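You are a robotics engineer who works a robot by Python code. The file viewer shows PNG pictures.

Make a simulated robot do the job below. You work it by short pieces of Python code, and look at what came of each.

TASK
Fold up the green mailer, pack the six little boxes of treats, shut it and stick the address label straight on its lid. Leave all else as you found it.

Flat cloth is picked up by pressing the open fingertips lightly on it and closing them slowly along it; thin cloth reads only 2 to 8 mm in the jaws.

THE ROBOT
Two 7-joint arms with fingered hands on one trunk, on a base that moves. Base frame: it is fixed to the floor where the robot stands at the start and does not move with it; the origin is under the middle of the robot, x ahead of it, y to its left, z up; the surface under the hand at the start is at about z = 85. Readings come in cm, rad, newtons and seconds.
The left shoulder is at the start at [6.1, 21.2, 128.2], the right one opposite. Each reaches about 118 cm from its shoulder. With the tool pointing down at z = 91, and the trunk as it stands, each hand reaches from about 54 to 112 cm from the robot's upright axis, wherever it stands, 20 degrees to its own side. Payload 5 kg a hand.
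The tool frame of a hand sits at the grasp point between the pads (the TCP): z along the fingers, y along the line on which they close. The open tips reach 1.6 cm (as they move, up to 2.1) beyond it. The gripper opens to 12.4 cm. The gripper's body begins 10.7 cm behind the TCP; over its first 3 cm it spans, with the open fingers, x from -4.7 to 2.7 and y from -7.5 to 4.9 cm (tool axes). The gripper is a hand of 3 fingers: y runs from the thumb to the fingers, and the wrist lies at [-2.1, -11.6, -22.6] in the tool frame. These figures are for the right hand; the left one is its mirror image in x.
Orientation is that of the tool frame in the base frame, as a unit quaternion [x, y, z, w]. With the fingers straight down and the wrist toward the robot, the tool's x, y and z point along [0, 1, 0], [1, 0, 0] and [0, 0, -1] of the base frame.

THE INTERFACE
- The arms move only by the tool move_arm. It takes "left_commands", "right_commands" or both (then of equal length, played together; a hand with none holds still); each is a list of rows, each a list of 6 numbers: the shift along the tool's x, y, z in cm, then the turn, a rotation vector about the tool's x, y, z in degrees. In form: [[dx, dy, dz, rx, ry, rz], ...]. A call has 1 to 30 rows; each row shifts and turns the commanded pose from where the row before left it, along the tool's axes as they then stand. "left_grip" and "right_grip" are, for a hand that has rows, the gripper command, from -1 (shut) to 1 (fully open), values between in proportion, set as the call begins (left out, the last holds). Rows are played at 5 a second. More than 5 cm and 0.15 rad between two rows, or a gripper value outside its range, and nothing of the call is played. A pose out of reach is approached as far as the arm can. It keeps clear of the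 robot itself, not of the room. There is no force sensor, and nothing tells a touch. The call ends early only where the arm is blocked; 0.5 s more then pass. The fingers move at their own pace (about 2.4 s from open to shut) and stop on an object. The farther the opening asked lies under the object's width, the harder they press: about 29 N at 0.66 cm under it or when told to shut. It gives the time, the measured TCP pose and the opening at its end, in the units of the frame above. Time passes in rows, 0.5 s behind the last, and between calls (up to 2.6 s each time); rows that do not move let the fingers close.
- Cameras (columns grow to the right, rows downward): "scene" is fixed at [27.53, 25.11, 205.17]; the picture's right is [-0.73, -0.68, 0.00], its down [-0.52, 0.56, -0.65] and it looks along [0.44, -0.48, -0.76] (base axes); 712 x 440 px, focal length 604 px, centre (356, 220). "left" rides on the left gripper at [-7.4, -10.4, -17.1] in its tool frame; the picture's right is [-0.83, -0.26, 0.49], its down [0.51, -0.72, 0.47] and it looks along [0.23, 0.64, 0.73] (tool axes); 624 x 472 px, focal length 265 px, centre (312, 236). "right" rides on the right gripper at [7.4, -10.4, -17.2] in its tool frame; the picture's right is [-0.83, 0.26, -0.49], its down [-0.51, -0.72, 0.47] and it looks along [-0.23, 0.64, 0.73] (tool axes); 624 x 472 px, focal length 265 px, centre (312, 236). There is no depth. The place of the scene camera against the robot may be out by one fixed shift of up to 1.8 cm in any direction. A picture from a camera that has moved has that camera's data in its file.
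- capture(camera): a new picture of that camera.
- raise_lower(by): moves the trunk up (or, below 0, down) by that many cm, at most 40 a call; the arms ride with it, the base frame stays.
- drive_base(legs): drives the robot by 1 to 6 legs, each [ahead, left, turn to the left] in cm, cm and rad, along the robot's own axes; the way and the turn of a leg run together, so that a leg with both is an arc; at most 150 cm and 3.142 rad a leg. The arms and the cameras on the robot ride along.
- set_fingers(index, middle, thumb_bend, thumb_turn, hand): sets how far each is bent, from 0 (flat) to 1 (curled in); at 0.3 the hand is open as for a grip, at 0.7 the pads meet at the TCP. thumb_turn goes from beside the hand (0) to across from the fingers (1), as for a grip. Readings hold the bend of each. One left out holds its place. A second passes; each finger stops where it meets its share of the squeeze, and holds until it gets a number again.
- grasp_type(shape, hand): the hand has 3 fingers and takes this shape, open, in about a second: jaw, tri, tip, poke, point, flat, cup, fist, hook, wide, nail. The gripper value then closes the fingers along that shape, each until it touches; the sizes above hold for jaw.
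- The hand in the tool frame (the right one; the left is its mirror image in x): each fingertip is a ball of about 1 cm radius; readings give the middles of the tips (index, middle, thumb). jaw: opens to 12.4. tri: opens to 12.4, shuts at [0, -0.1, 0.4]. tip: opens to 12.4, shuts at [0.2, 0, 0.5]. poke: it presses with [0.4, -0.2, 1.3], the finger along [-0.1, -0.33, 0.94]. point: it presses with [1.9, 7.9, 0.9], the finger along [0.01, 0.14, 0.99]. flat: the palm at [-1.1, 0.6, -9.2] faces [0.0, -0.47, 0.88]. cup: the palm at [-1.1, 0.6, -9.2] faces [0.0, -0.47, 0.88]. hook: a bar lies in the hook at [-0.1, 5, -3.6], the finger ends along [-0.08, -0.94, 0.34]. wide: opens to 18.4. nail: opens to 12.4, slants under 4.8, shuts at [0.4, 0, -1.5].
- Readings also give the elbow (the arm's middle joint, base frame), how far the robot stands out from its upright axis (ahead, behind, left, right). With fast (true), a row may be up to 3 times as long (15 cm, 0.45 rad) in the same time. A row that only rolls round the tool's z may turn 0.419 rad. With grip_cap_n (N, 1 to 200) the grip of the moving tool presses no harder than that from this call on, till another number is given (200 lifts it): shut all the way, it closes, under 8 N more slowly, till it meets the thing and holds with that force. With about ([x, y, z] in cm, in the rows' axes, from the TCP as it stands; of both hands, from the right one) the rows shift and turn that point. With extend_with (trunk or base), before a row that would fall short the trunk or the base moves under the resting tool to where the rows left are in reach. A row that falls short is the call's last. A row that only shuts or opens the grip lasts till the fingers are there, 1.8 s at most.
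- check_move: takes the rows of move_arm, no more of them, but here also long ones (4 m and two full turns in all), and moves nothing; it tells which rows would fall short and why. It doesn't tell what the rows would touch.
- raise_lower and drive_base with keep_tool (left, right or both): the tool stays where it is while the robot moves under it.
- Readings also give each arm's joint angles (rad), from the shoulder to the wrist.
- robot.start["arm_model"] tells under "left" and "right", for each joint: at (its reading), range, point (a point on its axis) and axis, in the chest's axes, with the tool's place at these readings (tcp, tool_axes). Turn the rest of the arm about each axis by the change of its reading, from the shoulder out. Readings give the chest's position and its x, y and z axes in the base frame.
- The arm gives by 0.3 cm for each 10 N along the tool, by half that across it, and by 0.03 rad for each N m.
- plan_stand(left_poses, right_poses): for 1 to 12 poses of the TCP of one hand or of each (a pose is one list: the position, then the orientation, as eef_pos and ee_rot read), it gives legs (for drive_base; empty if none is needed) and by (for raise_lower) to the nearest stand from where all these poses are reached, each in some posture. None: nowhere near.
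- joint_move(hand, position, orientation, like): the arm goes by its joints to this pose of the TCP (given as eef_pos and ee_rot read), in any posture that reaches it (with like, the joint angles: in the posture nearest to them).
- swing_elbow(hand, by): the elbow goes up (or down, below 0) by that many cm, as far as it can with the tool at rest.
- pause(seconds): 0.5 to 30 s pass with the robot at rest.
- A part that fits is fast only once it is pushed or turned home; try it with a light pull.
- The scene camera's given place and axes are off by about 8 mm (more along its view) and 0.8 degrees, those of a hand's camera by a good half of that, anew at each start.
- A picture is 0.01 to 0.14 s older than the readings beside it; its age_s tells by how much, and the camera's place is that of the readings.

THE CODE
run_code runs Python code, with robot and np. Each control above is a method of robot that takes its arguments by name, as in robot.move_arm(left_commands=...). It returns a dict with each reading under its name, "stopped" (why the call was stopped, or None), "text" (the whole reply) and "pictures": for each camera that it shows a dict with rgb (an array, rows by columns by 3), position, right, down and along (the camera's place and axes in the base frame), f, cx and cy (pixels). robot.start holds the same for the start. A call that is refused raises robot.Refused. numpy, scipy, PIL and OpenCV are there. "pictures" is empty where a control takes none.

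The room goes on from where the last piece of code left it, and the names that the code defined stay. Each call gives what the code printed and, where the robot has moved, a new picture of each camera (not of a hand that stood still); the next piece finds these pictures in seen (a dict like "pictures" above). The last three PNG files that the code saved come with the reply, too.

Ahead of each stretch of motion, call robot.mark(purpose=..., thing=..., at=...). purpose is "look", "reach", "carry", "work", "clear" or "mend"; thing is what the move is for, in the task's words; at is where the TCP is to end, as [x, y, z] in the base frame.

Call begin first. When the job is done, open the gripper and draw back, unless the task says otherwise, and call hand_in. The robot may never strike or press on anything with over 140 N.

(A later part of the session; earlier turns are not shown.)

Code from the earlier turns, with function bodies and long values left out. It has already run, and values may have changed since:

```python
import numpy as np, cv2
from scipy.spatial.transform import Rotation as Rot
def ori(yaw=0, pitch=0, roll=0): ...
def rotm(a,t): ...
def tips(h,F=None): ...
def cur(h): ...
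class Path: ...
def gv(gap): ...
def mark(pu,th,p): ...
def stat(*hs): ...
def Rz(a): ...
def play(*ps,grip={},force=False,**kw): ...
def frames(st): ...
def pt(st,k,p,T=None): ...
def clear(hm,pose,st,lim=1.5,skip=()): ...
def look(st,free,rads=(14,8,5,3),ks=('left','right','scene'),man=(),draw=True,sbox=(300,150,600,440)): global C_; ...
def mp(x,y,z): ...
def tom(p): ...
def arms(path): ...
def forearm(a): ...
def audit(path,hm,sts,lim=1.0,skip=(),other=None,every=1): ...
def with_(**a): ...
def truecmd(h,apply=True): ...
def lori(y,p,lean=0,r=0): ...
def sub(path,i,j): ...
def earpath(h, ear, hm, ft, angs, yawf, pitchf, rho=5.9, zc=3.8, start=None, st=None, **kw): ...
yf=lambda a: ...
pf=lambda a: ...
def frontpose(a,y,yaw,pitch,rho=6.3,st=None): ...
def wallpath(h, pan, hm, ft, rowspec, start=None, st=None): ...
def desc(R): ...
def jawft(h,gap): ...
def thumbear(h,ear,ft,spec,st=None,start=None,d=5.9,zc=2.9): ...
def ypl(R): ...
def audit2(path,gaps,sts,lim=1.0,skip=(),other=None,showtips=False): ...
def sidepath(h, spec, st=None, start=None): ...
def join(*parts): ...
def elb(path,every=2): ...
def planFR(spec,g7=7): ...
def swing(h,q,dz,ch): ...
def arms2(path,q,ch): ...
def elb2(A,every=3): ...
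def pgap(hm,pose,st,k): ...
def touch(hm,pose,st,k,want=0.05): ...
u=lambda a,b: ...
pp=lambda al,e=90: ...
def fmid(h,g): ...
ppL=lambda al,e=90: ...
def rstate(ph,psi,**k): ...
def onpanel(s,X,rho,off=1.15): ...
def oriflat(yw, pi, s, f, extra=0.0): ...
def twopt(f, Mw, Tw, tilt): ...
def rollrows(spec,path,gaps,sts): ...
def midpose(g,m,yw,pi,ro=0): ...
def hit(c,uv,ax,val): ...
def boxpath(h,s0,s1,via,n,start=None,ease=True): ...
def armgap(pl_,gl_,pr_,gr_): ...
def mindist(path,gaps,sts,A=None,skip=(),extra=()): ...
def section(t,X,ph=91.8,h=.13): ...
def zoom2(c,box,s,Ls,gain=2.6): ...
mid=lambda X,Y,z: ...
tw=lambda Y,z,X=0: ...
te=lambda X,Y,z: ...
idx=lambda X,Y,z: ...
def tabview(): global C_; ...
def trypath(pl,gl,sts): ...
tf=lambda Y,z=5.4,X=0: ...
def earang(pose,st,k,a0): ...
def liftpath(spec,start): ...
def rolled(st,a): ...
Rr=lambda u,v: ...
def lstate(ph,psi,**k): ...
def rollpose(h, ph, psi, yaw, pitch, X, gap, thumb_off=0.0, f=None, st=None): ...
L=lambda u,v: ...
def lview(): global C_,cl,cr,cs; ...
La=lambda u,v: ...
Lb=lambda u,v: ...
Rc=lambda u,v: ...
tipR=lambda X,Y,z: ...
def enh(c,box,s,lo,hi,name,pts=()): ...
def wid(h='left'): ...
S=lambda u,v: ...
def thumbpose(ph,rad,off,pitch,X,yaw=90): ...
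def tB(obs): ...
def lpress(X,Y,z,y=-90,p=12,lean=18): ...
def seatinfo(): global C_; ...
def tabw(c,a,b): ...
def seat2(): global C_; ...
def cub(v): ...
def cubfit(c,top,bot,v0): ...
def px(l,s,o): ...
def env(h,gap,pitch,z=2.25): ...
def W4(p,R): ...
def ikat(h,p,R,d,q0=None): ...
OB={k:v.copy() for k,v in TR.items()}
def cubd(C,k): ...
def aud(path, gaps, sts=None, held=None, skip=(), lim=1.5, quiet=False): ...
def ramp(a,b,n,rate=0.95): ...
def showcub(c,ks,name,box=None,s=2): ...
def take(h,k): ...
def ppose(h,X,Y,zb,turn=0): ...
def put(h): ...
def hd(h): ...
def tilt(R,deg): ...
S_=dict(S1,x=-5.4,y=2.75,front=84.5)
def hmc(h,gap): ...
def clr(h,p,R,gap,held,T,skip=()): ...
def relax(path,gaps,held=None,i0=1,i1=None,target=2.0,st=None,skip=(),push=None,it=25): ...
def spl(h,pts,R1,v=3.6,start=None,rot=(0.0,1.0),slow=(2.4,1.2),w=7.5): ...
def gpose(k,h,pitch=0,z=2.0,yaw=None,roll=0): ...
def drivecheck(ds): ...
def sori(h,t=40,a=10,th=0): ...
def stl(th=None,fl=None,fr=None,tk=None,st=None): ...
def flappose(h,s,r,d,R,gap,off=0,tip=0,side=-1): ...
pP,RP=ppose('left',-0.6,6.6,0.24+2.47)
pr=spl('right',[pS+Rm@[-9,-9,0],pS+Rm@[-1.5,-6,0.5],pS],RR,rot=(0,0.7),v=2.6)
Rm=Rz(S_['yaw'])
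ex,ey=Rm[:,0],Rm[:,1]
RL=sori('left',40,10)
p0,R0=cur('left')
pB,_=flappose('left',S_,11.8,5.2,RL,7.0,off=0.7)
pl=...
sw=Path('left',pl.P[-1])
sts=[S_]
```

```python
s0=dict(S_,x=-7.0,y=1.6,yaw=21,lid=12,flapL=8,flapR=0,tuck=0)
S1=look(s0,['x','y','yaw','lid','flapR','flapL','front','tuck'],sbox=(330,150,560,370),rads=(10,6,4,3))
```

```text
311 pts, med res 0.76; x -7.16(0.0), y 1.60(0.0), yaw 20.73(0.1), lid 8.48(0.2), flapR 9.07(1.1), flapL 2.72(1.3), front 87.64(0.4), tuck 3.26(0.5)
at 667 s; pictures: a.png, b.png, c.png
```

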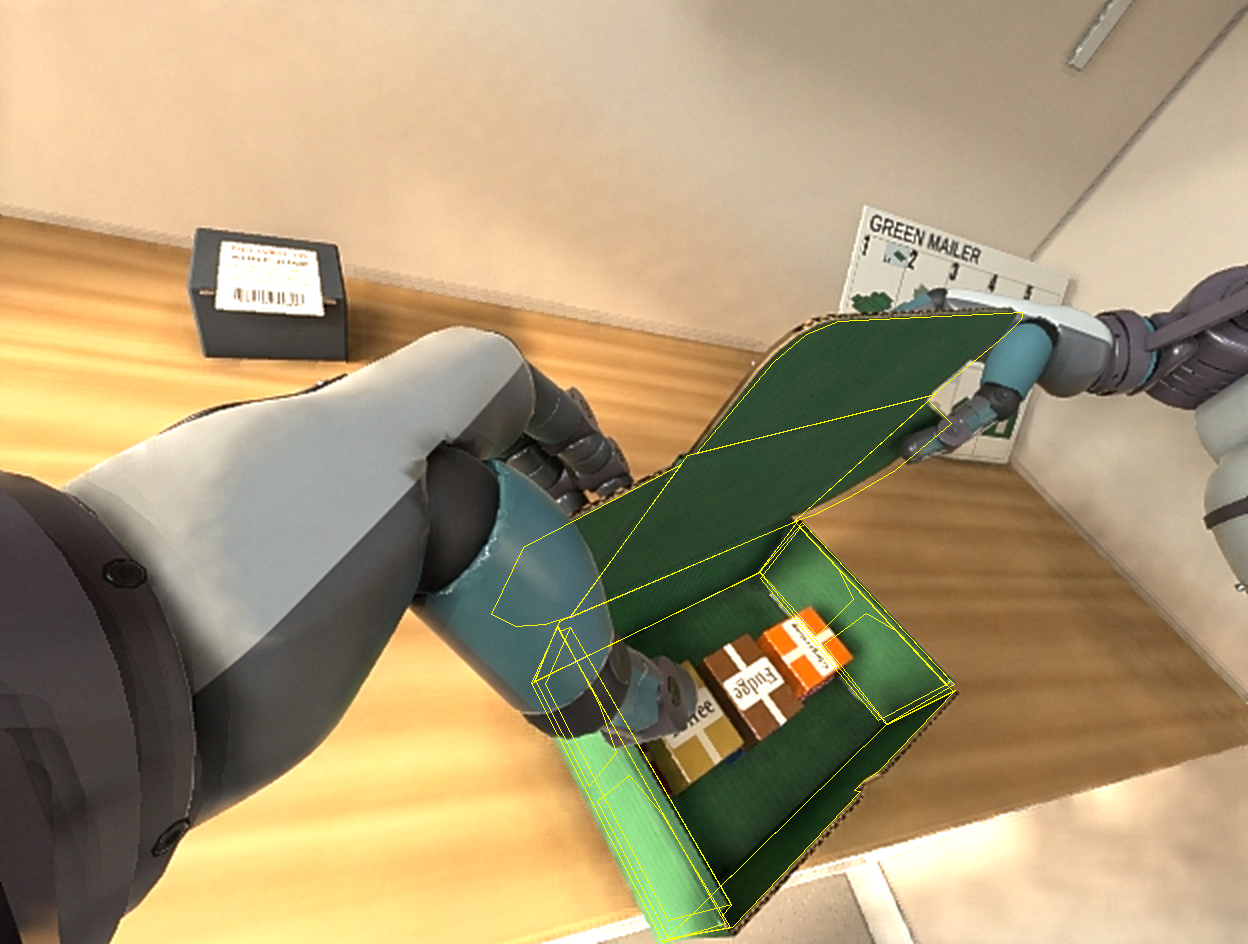

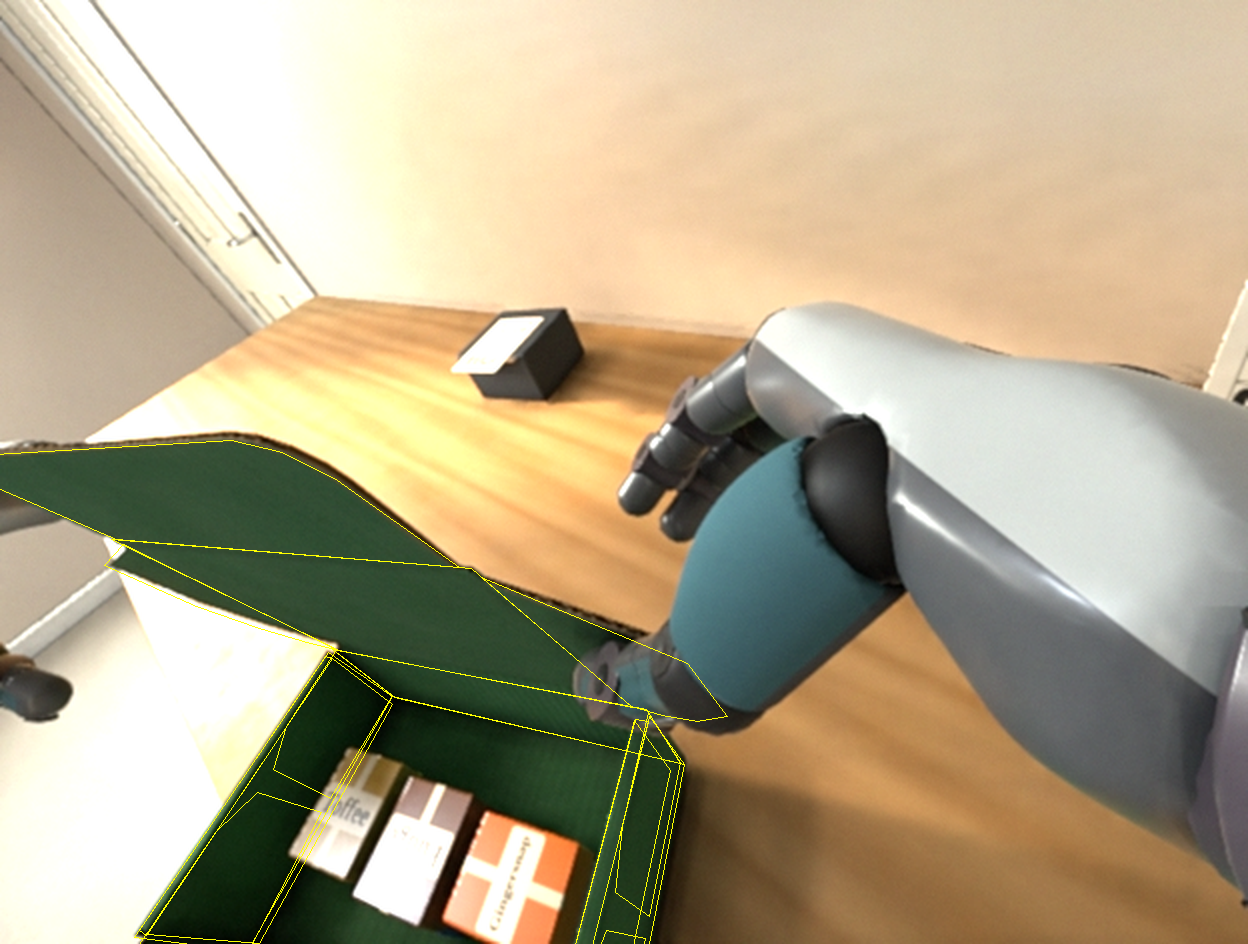

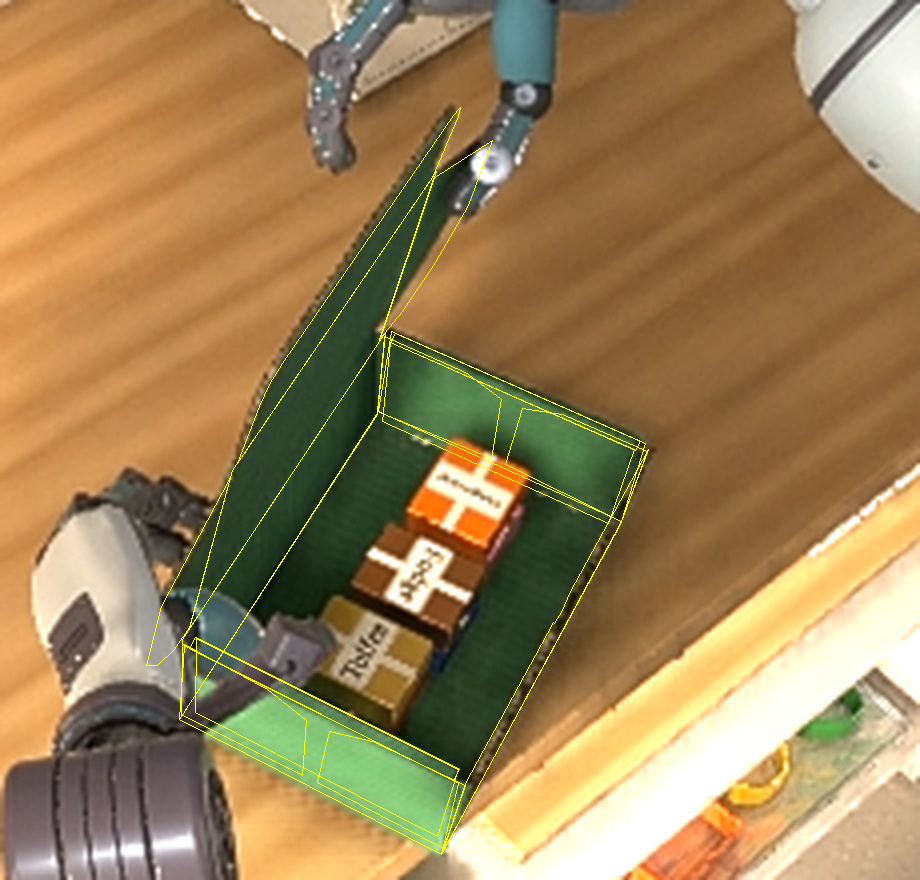

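```python
OLD=dict(S_); S_=dict(S1,tuck=1,front=86,flapL=3,flapR=8); 
def moveOB(s0,s1):
    for k in('marzipan','pink','raspberry','orange','fudge','toffee'):
        q=(np.r_[OB[k][:2],0]-[s0['x'],s0['y'],0])@Rz(s0['yaw']); OB[k][:2]=(Rz(s1['yaw'])@q)[:2]+[s1['x'],s1['y']]; OB[k][2]+=s1['yaw']-s0['yaw']
moveOB(OLD,S_); Rm=Rz(S_['yaw']); ex,ey=Rm[:,0],Rm[:,1]
def pinchpose(h,s,r,d,t,a,thr=None):
    sy=1 if h=='left' else -1; k='flapL' if h=='left' else 'flapR'; th=s['back']+s['lid']-90 if thr is None else thr
    R=Rz(s['yaw'])@rotm([0,-1,0],np.radians(th))@Rz(-sy*a)@rotm([1,0,0],-sy*np.radians(90-t))@ori(0,0)
    return pt(s,k,(16.05+r,sy*(11.7+d)))-R@np.array([0,0,0.4]),R
T_=47; R0_,D0_=11.2,4.1
PL=pinchpose('left',S_,R0_,D0_,T_,-3); PR=pinchpose('right',S_,R0_,D0_,T_,-8)
pl=Path('left').to(*PL,n=4); pr=Path('right').to(*PR,n=4)
aud(pl,ramp(7,2.6,5),lim=1.2); aud(pr,ramp(5.9,2.6,5),lim=1.2)
# whole sequence
def seqstates():
    L=[]
    for u in np.linspace(0,1,7)[1:]:
        w=3*u*u-2*u**3; L.append((dict(S_,x=S_['x']+w*(-0.5-S_['x']),y=S_['y']+w*(3.5-S_['y']),yaw=S_['yaw']+w*(7-S_['yaw']),lid=S_['lid']+w*(3-S_['lid'])),-3,-8))
    s=L[-1][0]
    for u in np.linspace(0,1,11)[1:]:
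        L.append((dict(s,flapL=3+u*90,flapR=8+u*85),-3-55*min(1,u*1.25),-8-50*min(1,u*1.25)))
    s=L[-1][0]
    for th in np.linspace(1,47,9)[1:]: L.append((stl(th,st=s),-58,-58))
    return L
SQ=seqstates(); ql=Path('left',PL); qr=Path('right',PR)
for s,al,ar in SQ: ql.P.append(pinchpose('left',s,R0_,D0_,T_,al)); qr.P.append(pinchpose('right',s,R0_,D0_,T_,ar))
sts=[S_]+[s for s,_,_ in SQ]; TRE=('marzipan','pink','raspberry','orange','fudge','toffee')
aud(ql,[0.3],sts,skip=('flapL',)+TRE,lim=1.5); aud(qr,[0.3],sts,skip=('flapR',)+TRE,lim=1.5)
print([a[0] for a in armgap(ql,[.3],qr,[.3])]); print([a[0].round(0).tolist() for a in arms(qr)[::4]],[a[0].round(0).tolist() for a in arms(ql)[::4]])
print(clear(hmc('left',0.6),ql.P[16],sts[16],0.8)); print(clear(hmc('left',0.3),ql.P[0],sts[0],0.8))
```

```text
0    flapL/indexT 0.1 lid/indexT 0.1
  1    flapL/indexT 0.5 lid/indexT 0.9
  2    flapL/indexT 0.8
  3    flapL/indexT 1.2
left n 4 margin 0.38 min|q6| 1.16 q [ 0.5  0.4 -0.3  2.1  0.3 -1.2  1.1] el [-57.  46.   8.] step 0.8 5.9
  0    flapR/thumbT -0.5
  1    flapR/thumbT -0.1
  2    flapR/thumbT 0.3
  3    flapR/thumbT 0.6
  4    flapR/indexT 1.2
right n 4 margin 0.66 min|q6| 1.16 q [ 0.9  0.5 -0.3  1.5  1.3 -1.2  0.2] el [-46. -36.  18.] step 0.9 3.3
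left n 24 margin 0.34 min|q6| 1.01 q [ 0.4  0.2 -0.6  1.8 -1.4 -1.   2.7] el [-64.  38.   3.] step 2.9 6.9
right n 24 margin 0.32 min|q6| 0.06 q [ 0.2 -0.1  0.   1.8 -1.  -0.1  2.1] el [-71.  -8.   2.] step 1.2 6.3
[28.5, 28.5, 28.5, 28.5, 28.5, 28.5, 28.5, 28.5, 28.1, 27.2, 25.2, 21.3, 17.4, 13.4, 9.5, 8.3, 7.0, 7.0, 7.0, 7.0, 7.0, 7.0, 7.0, 7.0, 7.0]
[[-46.0, -37.0, 19.0], [-45.0, -36.0, 19.0], [-47.0, -36.0, 17.0], [-50.0, -31.0, 13.0], [-49.0, -26.0, 11.0], [-62.0, -27.0, 5.0], [-71.0, -8.0, 2.0]] [[-57.0, 47.0, 8.0], [-49.0, 49.0, 13.0], [-49.0, 46.0, 12.0], [-50.0, 37.0, 9.0], [-49.0, 31.0, 8.0], [-59.0, 35.0, 4.0], [-64.0, 38.0, 3.0]]
flapL/indexT -0.4 flapL/thumbT 0.0 flapL/thumb3 0.1 flapL/index3 0.4 flapL/middleT 0.6 flapL/thumb2 0.7
flapL/indexT 0.1 flapL/middleT 0.1 flapL/thumbT 0.1 flapL/index3 0.7
at 667 s; pictures: none, as the robot has not moved
```

```python
def build(T_,aE,kth,thE=46,bx=(-0.5,3.5,7)):
    L=[]
    for u in np.linspace(0,1,7)[1:]:
        w=3*u*u-2*u**3; L.append((dict(S_,x=S_['x']+w*(bx[0]-S_['x']),y=S_['y']+w*(bx[1]-S_['y']),yaw=S_['yaw']+w*(bx[2]-S_['yaw']),lid=S_['lid']+w*(3-S_['lid'])),-3,-8,None))
    s=L[-1][0]
    for u in np.linspace(0,1,11)[1:]: L.append((dict(s,flapL=3+u*90,flapR=8+u*85),-3+(aE+3)*min(1,u*1.25),-8+(aE+8)*min(1,u*1.25),None))
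    s=L[-1][0]
    for th in np.linspace(1,thE,9)[1:]: L.append((stl(th,st=s),aE,aE,1+kth*(th-1)))
    ql=Path('left',pinchpose('left',S_,R0_,D0_,T_,-3)); qr=Path('right',pinchpose('right',S_,R0_,D0_,T_,-8))
    for s,al,ar,tr in L: ql.P.append(pinchpose('left',s,R0_,D0_,T_,al,tr)); qr.P.append(pinchpose('right',s,R0_,D0_,T_,ar,tr))
    return ql,qr,[S_]+[l[0] for l in L]
for T_,aE,kth in ((47,-55,0.5),(47,-55,0.3),(40,-55,0.3),(47,-50,0.5),(35,-55,0.2)):
    ql,qr,sts=build(T_,aE,kth); print(T_,aE,kth)
    aud(ql,[0.3],sts,skip=('flapL',)+TRE,lim=1.2); aud(qr,[0.3],sts,skip=('flapR',)+TRE,lim=1.2); print(min(a[0] for a in armgap(ql,[.3],qr,[.3])),clear(hmc('left',0.6),ql.P[-1],sts[-1],0.8))
```

```text
47 -55 0.5
left n 24 margin 0.38 min|q6| 1.15 q [ 0.4  0.2 -0.6  2.  -0.8 -1.1  2.1] el [-63.  37.   4.] step 2.9 6.5
right n 24 margin 0.50 min|q6| 0.77 q [ 0.3  0.3 -0.3  2.  -0.3 -0.8  1.7] el [-66. -27.   5.] step 1.2 5.9
8.3 flapL/indexT -0.5 flapL/thumb3 0.0 flapL/thumbT -0.0 flapL/index3 0.3 flapL/middleT 0.6
47 -55 0.3
left n 24 margin 0.38 min|q6| 1.15 q [ 0.4  0.2 -0.5  2.  -0.6 -1.3  1.9] el [-61.  36.   4.] step 2.9 6.5
right n 24 margin 0.49 min|q6| 0.98 q [ 0.4  0.4 -0.3  2.  -0.2 -1.   1.6] el [-63. -29.   6.] step 1.2 5.9
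8.3 flapL/indexT -0.5 flapL/thumb3 0.0 flapL/thumbT -0.0 flapL/index3 0.3 flapL/middleT 0.7
40 -55 0.3
left n 24 margin 0.39 min|q6| 1.05 q [ 0.3  0.1 -0.4  2.  -0.7 -1.1  1.9] el [-65.  32.   3.] step 2.9 6.5
right n 24 margin 0.51 min|q6| 0.81 q [ 0.3  0.3 -0.2  2.  -0.2 -0.8  1.6] el [-65. -25.   4.] step 1.2 5.9
10.9 flapL/indexT -0.4 flapL/thumb3 -0.1 flapL/thumbT -0.0 flapL/index3 0.4 flapL/middleT 0.6
47 -50 0.5
left n 24 margin 0.38 min|q6| 1.06 q [ 0.4  0.2 -0.5  2.  -0.8 -1.1  2. ] el [-64.  37.   3.] step 2.9 5.9
right n 24 margin 0.51 min|q6| 0.71 q [ 0.3  0.3 -0.2  2.  -0.2 -0.7  1.6] el [-66. -28.   5.] step 1.2 5.3
10.4 flapL/indexT -0.6 flapL/thumb3 -0.2 flapL/thumbT -0.1 flapL/index3 0.2 flapL/middleT 0.6
35 -55 0.2
left n 24 margin 0.35 min|q6| 0.98 q [ 0.3 -0.  -0.4  2.  -0.7 -1.   1.8] el [-67.  28.   2.] step 2.9 6.5
right n 24 margin 0.51 min|q6| 0.80 q [ 0.3  0.2 -0.1  2.  -0.1 -0.8  1.5] el [-66. -23.   4.] step 1.2 5.9
12.7 flapL/indexT -0.4 flapL/thumb3 -0.1 flapL/thumbT -0.0 flapL/index3 0.5 flapL/middleT 0.5
at 667 s; pictures: none, as the robot has not moved
```

```python
T_=47; ql,qr,sts=build(T_,-58,0.4)
pl=Path('left').to(*ql.P[0],n=4); pr=Path('right').to(*qr.P[0],n=4)
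mark('mend',"flaps of the mailer's lid",ql.P[0][0])
r=play(pl,pr,grip={'left':gv(2.4),'right':gv(2.4)},grip_cap_n=15); 
r=play(Path('left').wait(2),Path('right').wait(2),grip={'left':-1,'right':-1},grip_cap_n=15); stat()
S1=look(S_,['x','y','yaw','lid','flapR','flapL','tuck'],sbox=(330,150,560,370))
for h,k in(('left','flapL'),('right','flapR')):
    T=frames(S1)[k]; print(h,((tips(h)-T[1])@T[0]-[16.05,11.7*(1 if h=='left' else -1),0]).round(2).tolist())
```

```text
left tcp [-6.51 19.3  19.35] dev [-0.12  0.23 -0.04] rot dev [-0.16 -0.59 -0.04] gap 1.15 [0.69, 0.68, 0.74, 1.0]
   tips [[-4.94, 19.09, 19.82], [-5.39, 20.67, 18.23], [-6.93, 19.04, 19.38]] elbow [-58.  46.   7.] q [ 0.52  0.37 -0.26  2.13  0.32 -1.22  1.12]
right tcp [  4.72 -11.    19.23] dev [ 0.11  0.08 -0.12] rot dev [ 0.1  -0.17 -0.07] gap 0.11 [0.7, 0.71, 0.69, 1.0]
   tips [[5.43, -10.0, 19.55], [5.83, -11.7, 18.01], [3.7, -11.04, 18.88]] elbow [-46. -36.  18.] q [ 0.87  0.54 -0.26  1.47  1.33 -1.16  0.18]
285 pts, med res 0.75; x -6.66(0.0), y 1.82(0.0), yaw 21.07(0.2), lid 9.21(0.2), flapR 17.24(1.4), flapL 2.46(0.9), tuck -1.40(0.6)
left [[11.81, 3.76, -1.04], [10.21, 5.39, -1.05], [11.61, 4.51, 0.85]]
right [[11.64, -3.49, -1.15], [10.14, -5.27, -1.25], [11.23, -4.44, 0.71]]
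at 671 s; pictures: scene, right, left, a.png, b.png, c.png
```

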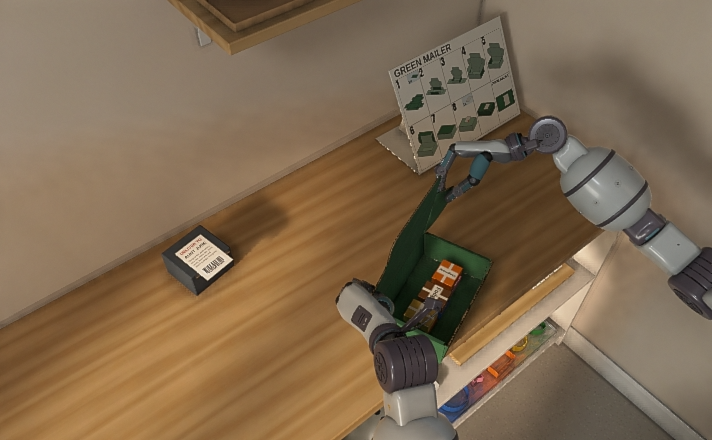

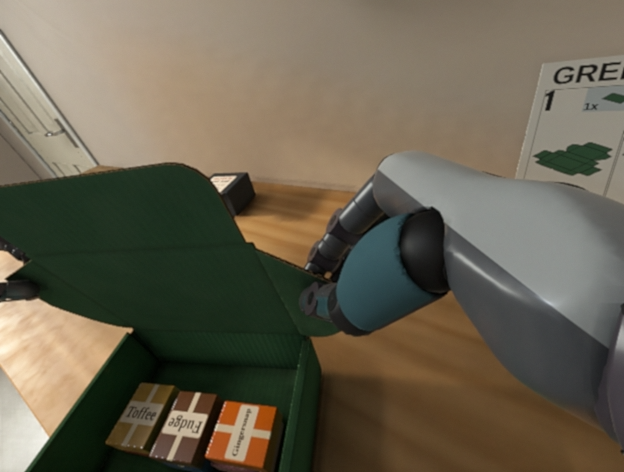

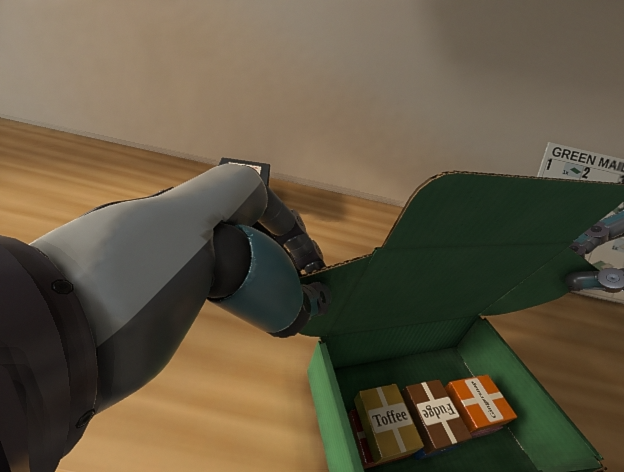

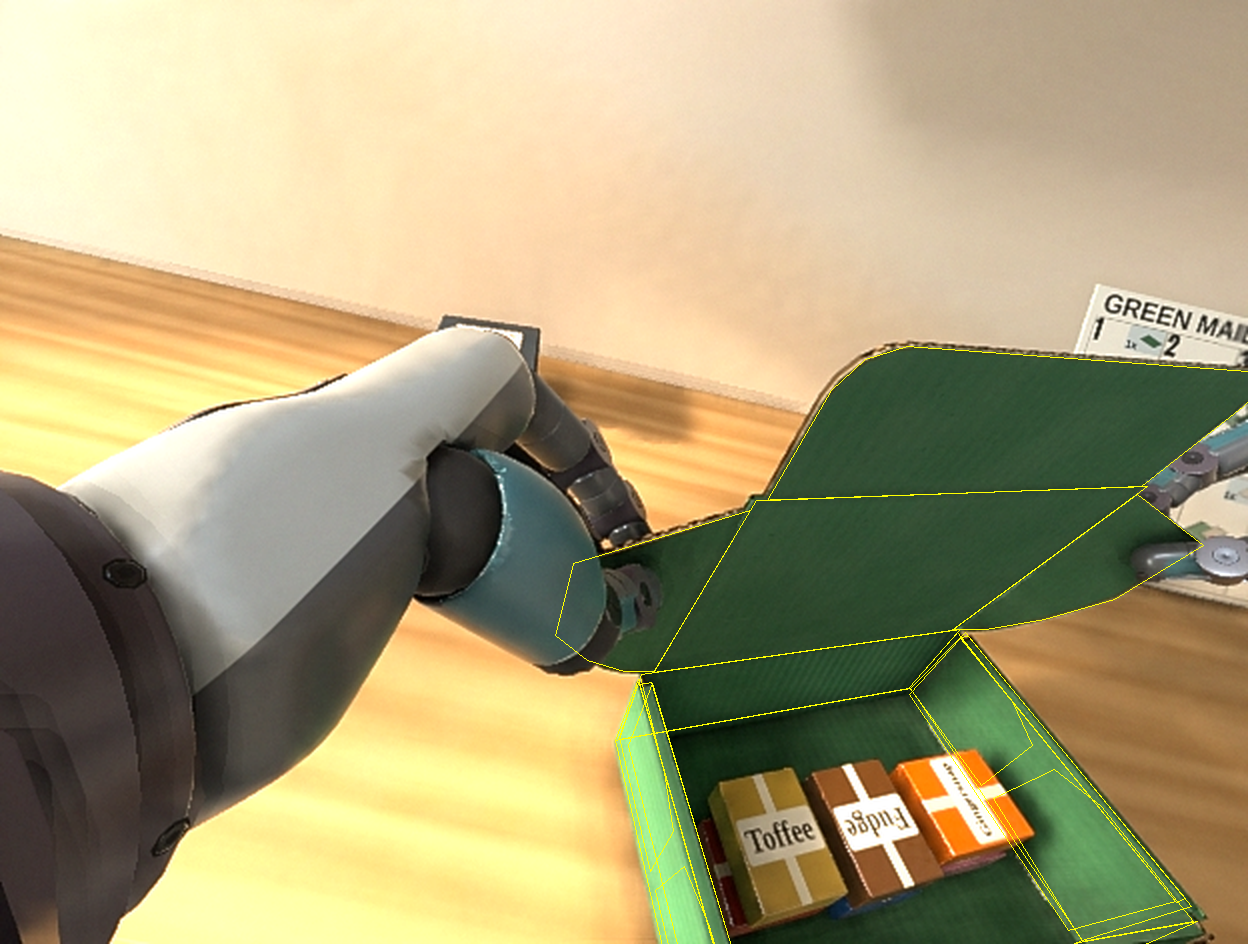

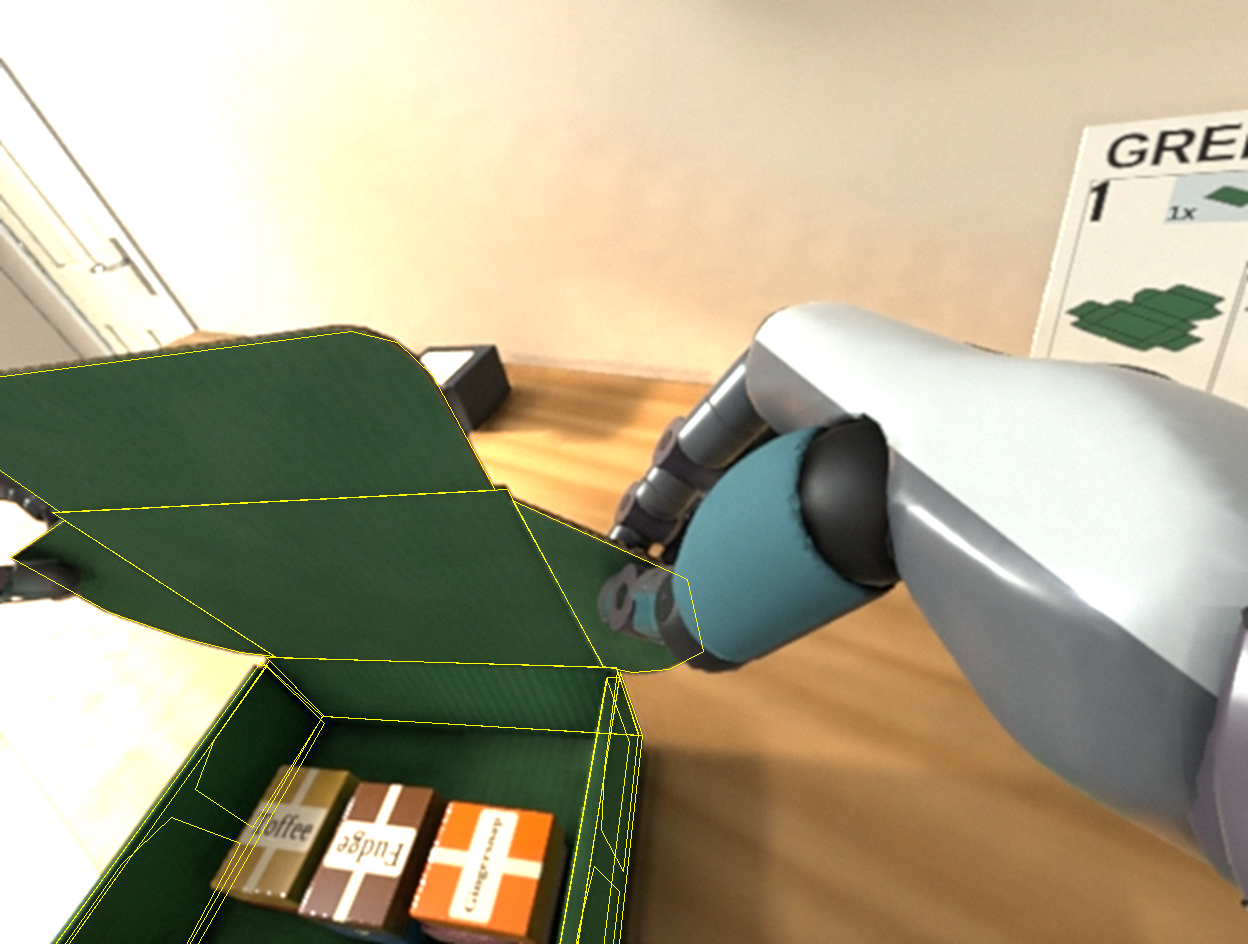

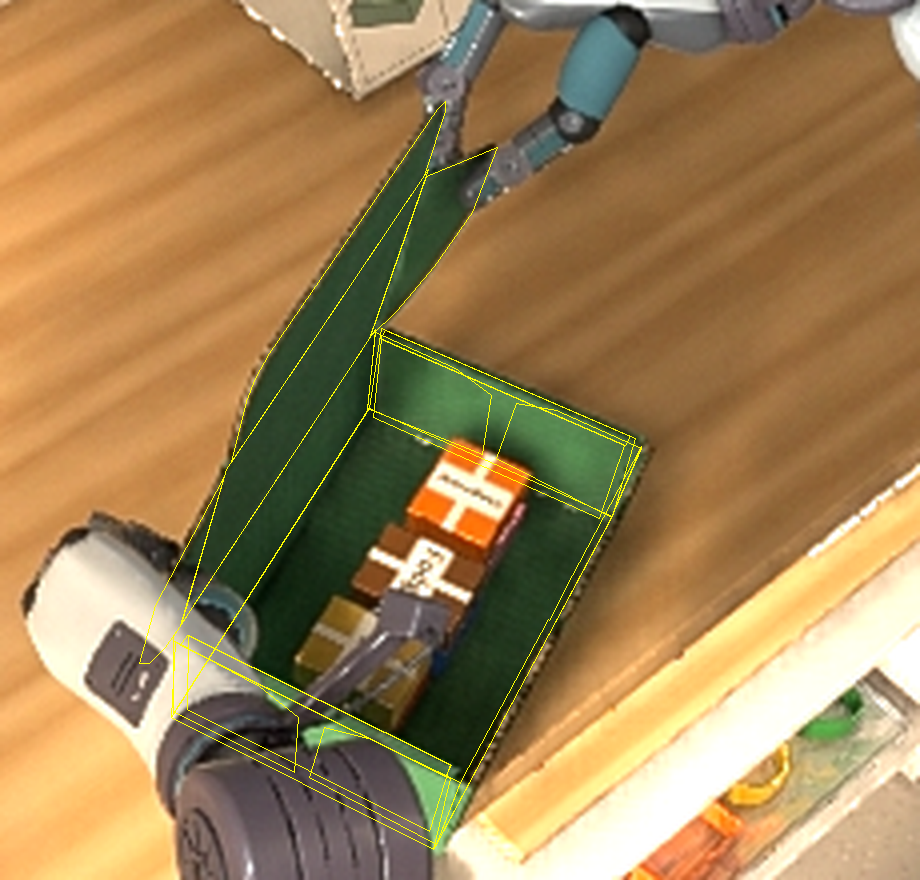

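```python
mark('mend',"green mailer",ql.P[6][0])
r=play(sub(ql,0,6),sub(qr,0,6)); stat()
S1=look(sts[6],['x','y','yaw','back','lid','flapR','flapL','tuck','front'],sbox=(330,150,560,370))
for h,k in(('left','flapL'),('right','flapR')):
    T=frames(S1)[k]; print(h,((tips(h)-T[1])@T[0]-[16.05,11.7*(1 if h=='left' else -1),0]).round(2).tolist())
```

```text
left tcp [ 5.36 20.45 19.38] dev [-0.12  0.03 -0.1 ] rot dev [-0.19 -0.2  -0.15] gap 1.14 [0.69, 0.69, 0.74, 1.0]
   tips [[6.87, 19.87, 19.71], [6.48, 21.51, 18.12], [4.9, 20.3, 19.46]] elbow [-47.  48.  14.] q [ 0.81  0.4  -0.29  1.7   0.74 -1.16  0.81]
right tcp [  9.   -11.63  19.49] dev [-0.01 -0.15  0.01] rot dev [-0.2   0.02 -0.11] gap 0.1 [0.7, 0.71, 0.69, 1.0]
   tips [[9.96, -10.75, 19.7], [9.79, -12.59, 18.2], [8.13, -11.28, 19.31]] elbow [-44. -35.  19.] q [ 0.92  0.52 -0.3   1.45  1.09 -1.12  0.49]
348 pts, med res 0.67; x -2.72(0.0), y 3.29(0.0), yaw 7.04(0.1), back 83.81(0.8), lid -1.59(1.1), flapR 11.03(0.9), flapL -0.03(0.9), tuck -2.59(0.8), front 80.83(1.3)
left [[11.99, 3.58, -0.94], [10.4, 5.26, -0.97], [11.49, 4.25, 0.92]]
right [[11.89, -3.67, -0.98], [10.35, -5.47, -1.14], [11.25, -4.31, 0.74]]
at 672 s; pictures: scene, right, left, a.png, b.png, c.png
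```

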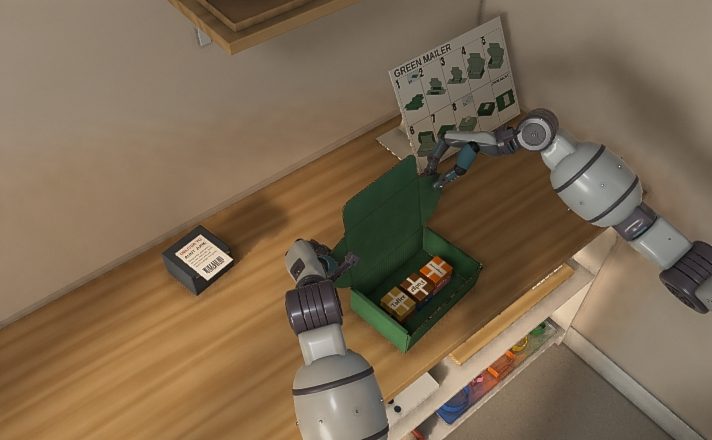

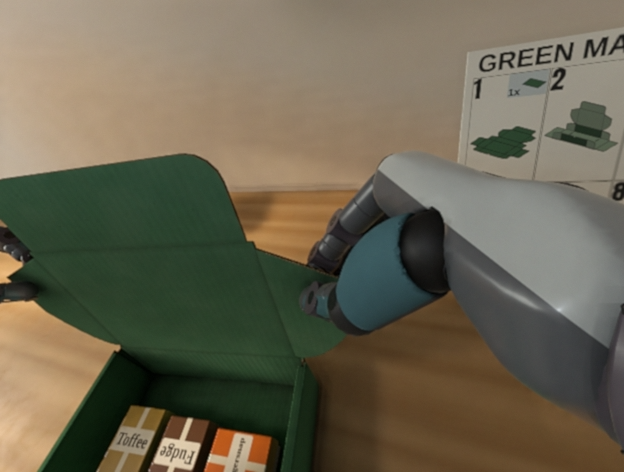

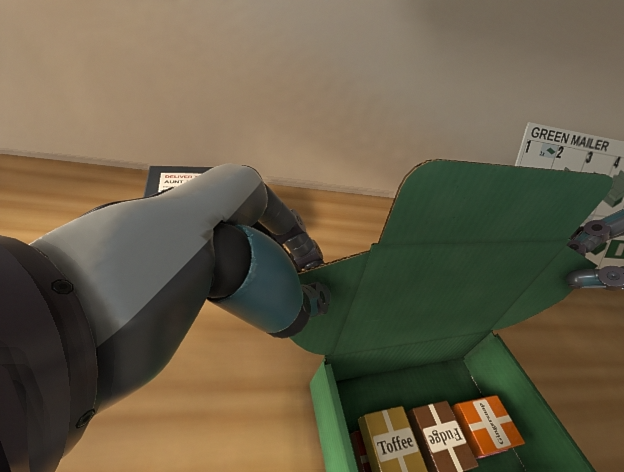

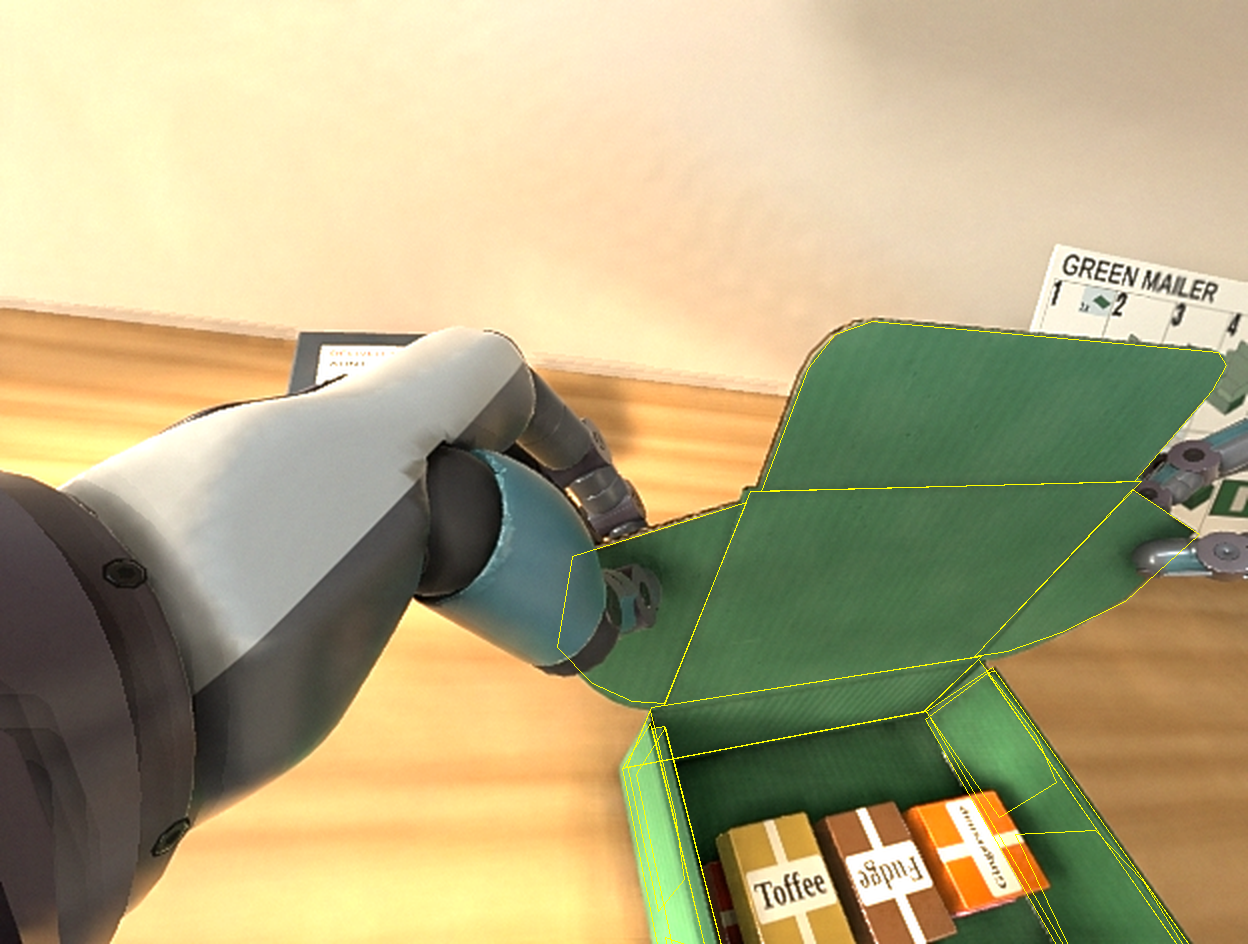

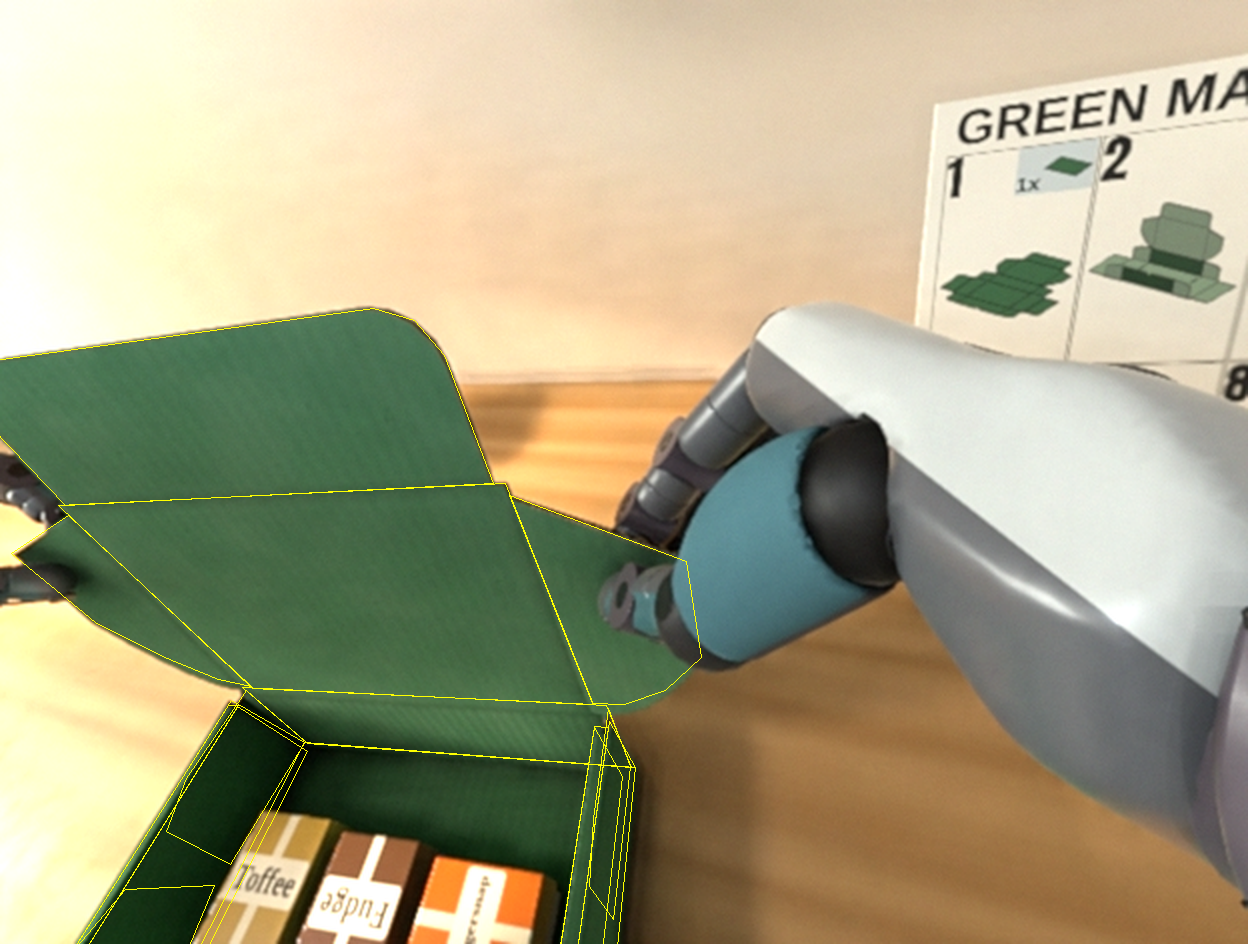

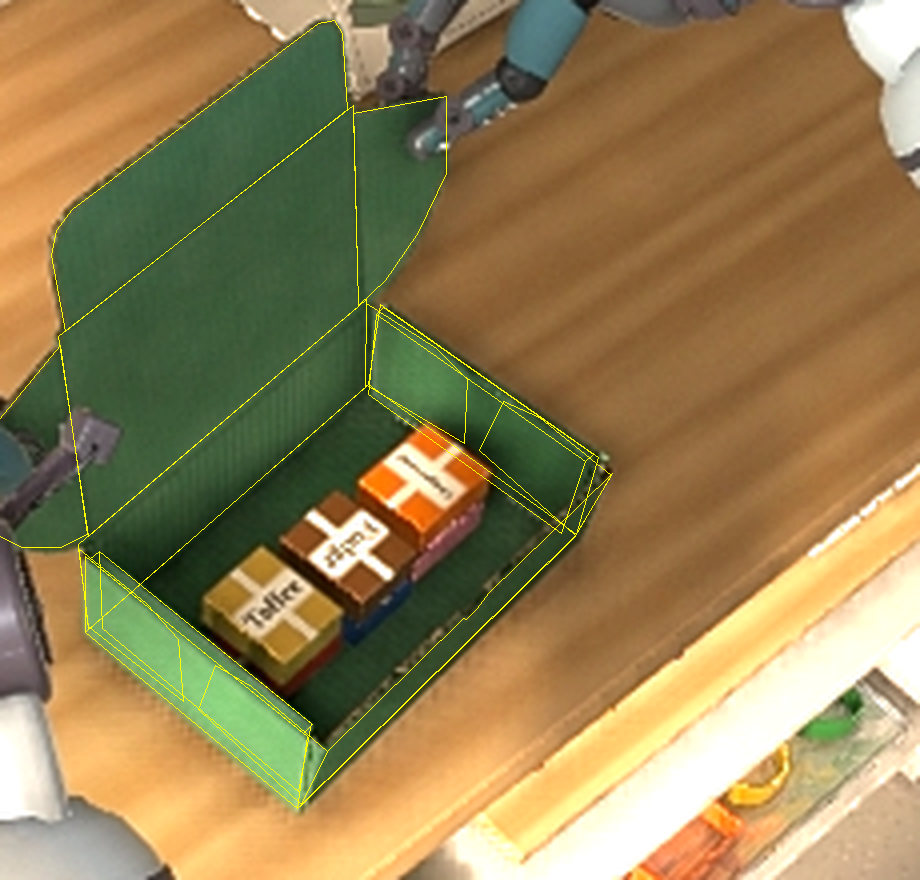

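```python
OLD=dict(S_); S_=dict(S1,front=84,tuck=0); moveOB(OLD,S_); Rm=Rz(S_['yaw']); ex,ey=Rm[:,0],Rm[:,1]
R0_,D0_=11.35,4.15
def pp(h,s,a,thr): return pinchpose(h,s,R0_,D0_,T_,a,thr)
OFF={}
for h,a in(('left',-3),('right',-8)):
    p,R=pp(h,S_,a,1); OFF[h]=cur(h)[0]-p; print(h,(OFF[h]@Rm).round(2),(OFF[h]@R).round(2),np.degrees(Rot.from_matrix(cur(h)[1]@R.T).as_rotvec()).round(1))
ql=Path('left'); qr=Path('right'); sts=[S_]; th0=S_['back']+S_['lid']-90
for u in np.linspace(0,1,12)[1:]:
    s=stl(th0+u*(1-th0),S_['flapL']+u*(94-S_['flapL']),S_['flapR']+u*(94-S_['flapR']),st=dict(S_,back=S_['back']+2*u)); sts.append(s); w=min(1,u*1.3)
    for q,h,a0 in((ql,'left',-3),(qr,'right',-8)):
        p,R=pp(h,s,a0+(-58-a0)*w,1); q.P.append((p+R@(OFF[h]@cur(h)[1])*(1-0.5*u),R))
aud(ql,[0.3],sts,skip=('flapL',)+TRE,lim=1.2); aud(qr,[0.3],sts,skip=('flapR',)+TRE,lim=1.2); print(min(a[0] for a in armgap(ql,[.3],qr,[.3])))
mark('work',"flaps of the mailer's lid",ql.P[-1][0])
r=play(ql,qr); stat()
S1=look(sts[-1],['x','y','yaw','back','lid','flapR','flapL','tuck'],sbox=(330,150,560,370))
def tipsin(S):
    for h,k in(('left','flapL'),('right','flapR')):
        T=frames(S)[k]; print(h,((tips(h)-T[1])@T[0]-[16.05,11.7*(1 if h=='left' else -1),0]).round(2).tolist())
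tipsin(S1)
```

```text
left [-0.28 -0.12 -0.01] [-0.08 -0.29  0.08] [-0.  0. -0.]
right [ 0.13 -0.05 -0.12] [-0.11  0.13  0.07] [-0.  0. -0.]
left n 11 margin 0.40 min|q6| 1.17 q [ 0.7  0.  -0.4  1.9 -0.5 -1.6  1.7] el [-51.  30.   8.] step 0.8 6.5
right n 11 margin 0.56 min|q6| 1.09 q [ 0.7  0.3 -0.3  2.  -0.  -1.4  1.5] el [-51. -26.  10.] step 0.8 5.9
6.8
left tcp [-0.26 15.41 19.79] dev [-0.23  0.3   0.25] rot dev [-0.13 -0.9   0.41] gap 0.68 [0.66, 0.7, 0.72, 1.0]
   tips [[1.23, 16.55, 20.01], [-0.58, 16.7, 18.54], [-0.19, 14.76, 19.89]] elbow [-47.  38.  11.] q [ 0.76  0.23 -0.61  1.95 -0.32 -1.68  1.89]
right tcp [ 2.79 -8.39 19.76] dev [-0.05 -0.65  0.28] rot dev [-0.13 -0.23 -0.8 ] gap 0.01 [0.67, 0.71, 0.71, 1.0]
   tips [[4.49, -8.7, 20.0], [2.47, -9.42, 18.38], [2.58, -7.51, 19.65]] elbow [-51. -26.  10.] q [ 0.68  0.32 -0.31  1.95 -0.02 -1.41  1.53]
210 pts, med res 0.75; x -3.30(0.0), y 3.10(0.0), yaw 7.97(0.1), back 88.59(1.1), lid -2.99(1.7), flapR 89.45(0.9), flapL 93.83(0.8), tuck 2.52(1.3)
left [[11.83, 2.84, -1.18], [10.22, 4.47, -1.69], [11.58, 4.58, 0.28]]
right [[11.79, -3.2, -1.04], [10.02, -5.17, -1.45], [11.31, -4.88, 0.42]]
at 675 s; pictures: scene, right, left, a.png, b.png, c.png
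```

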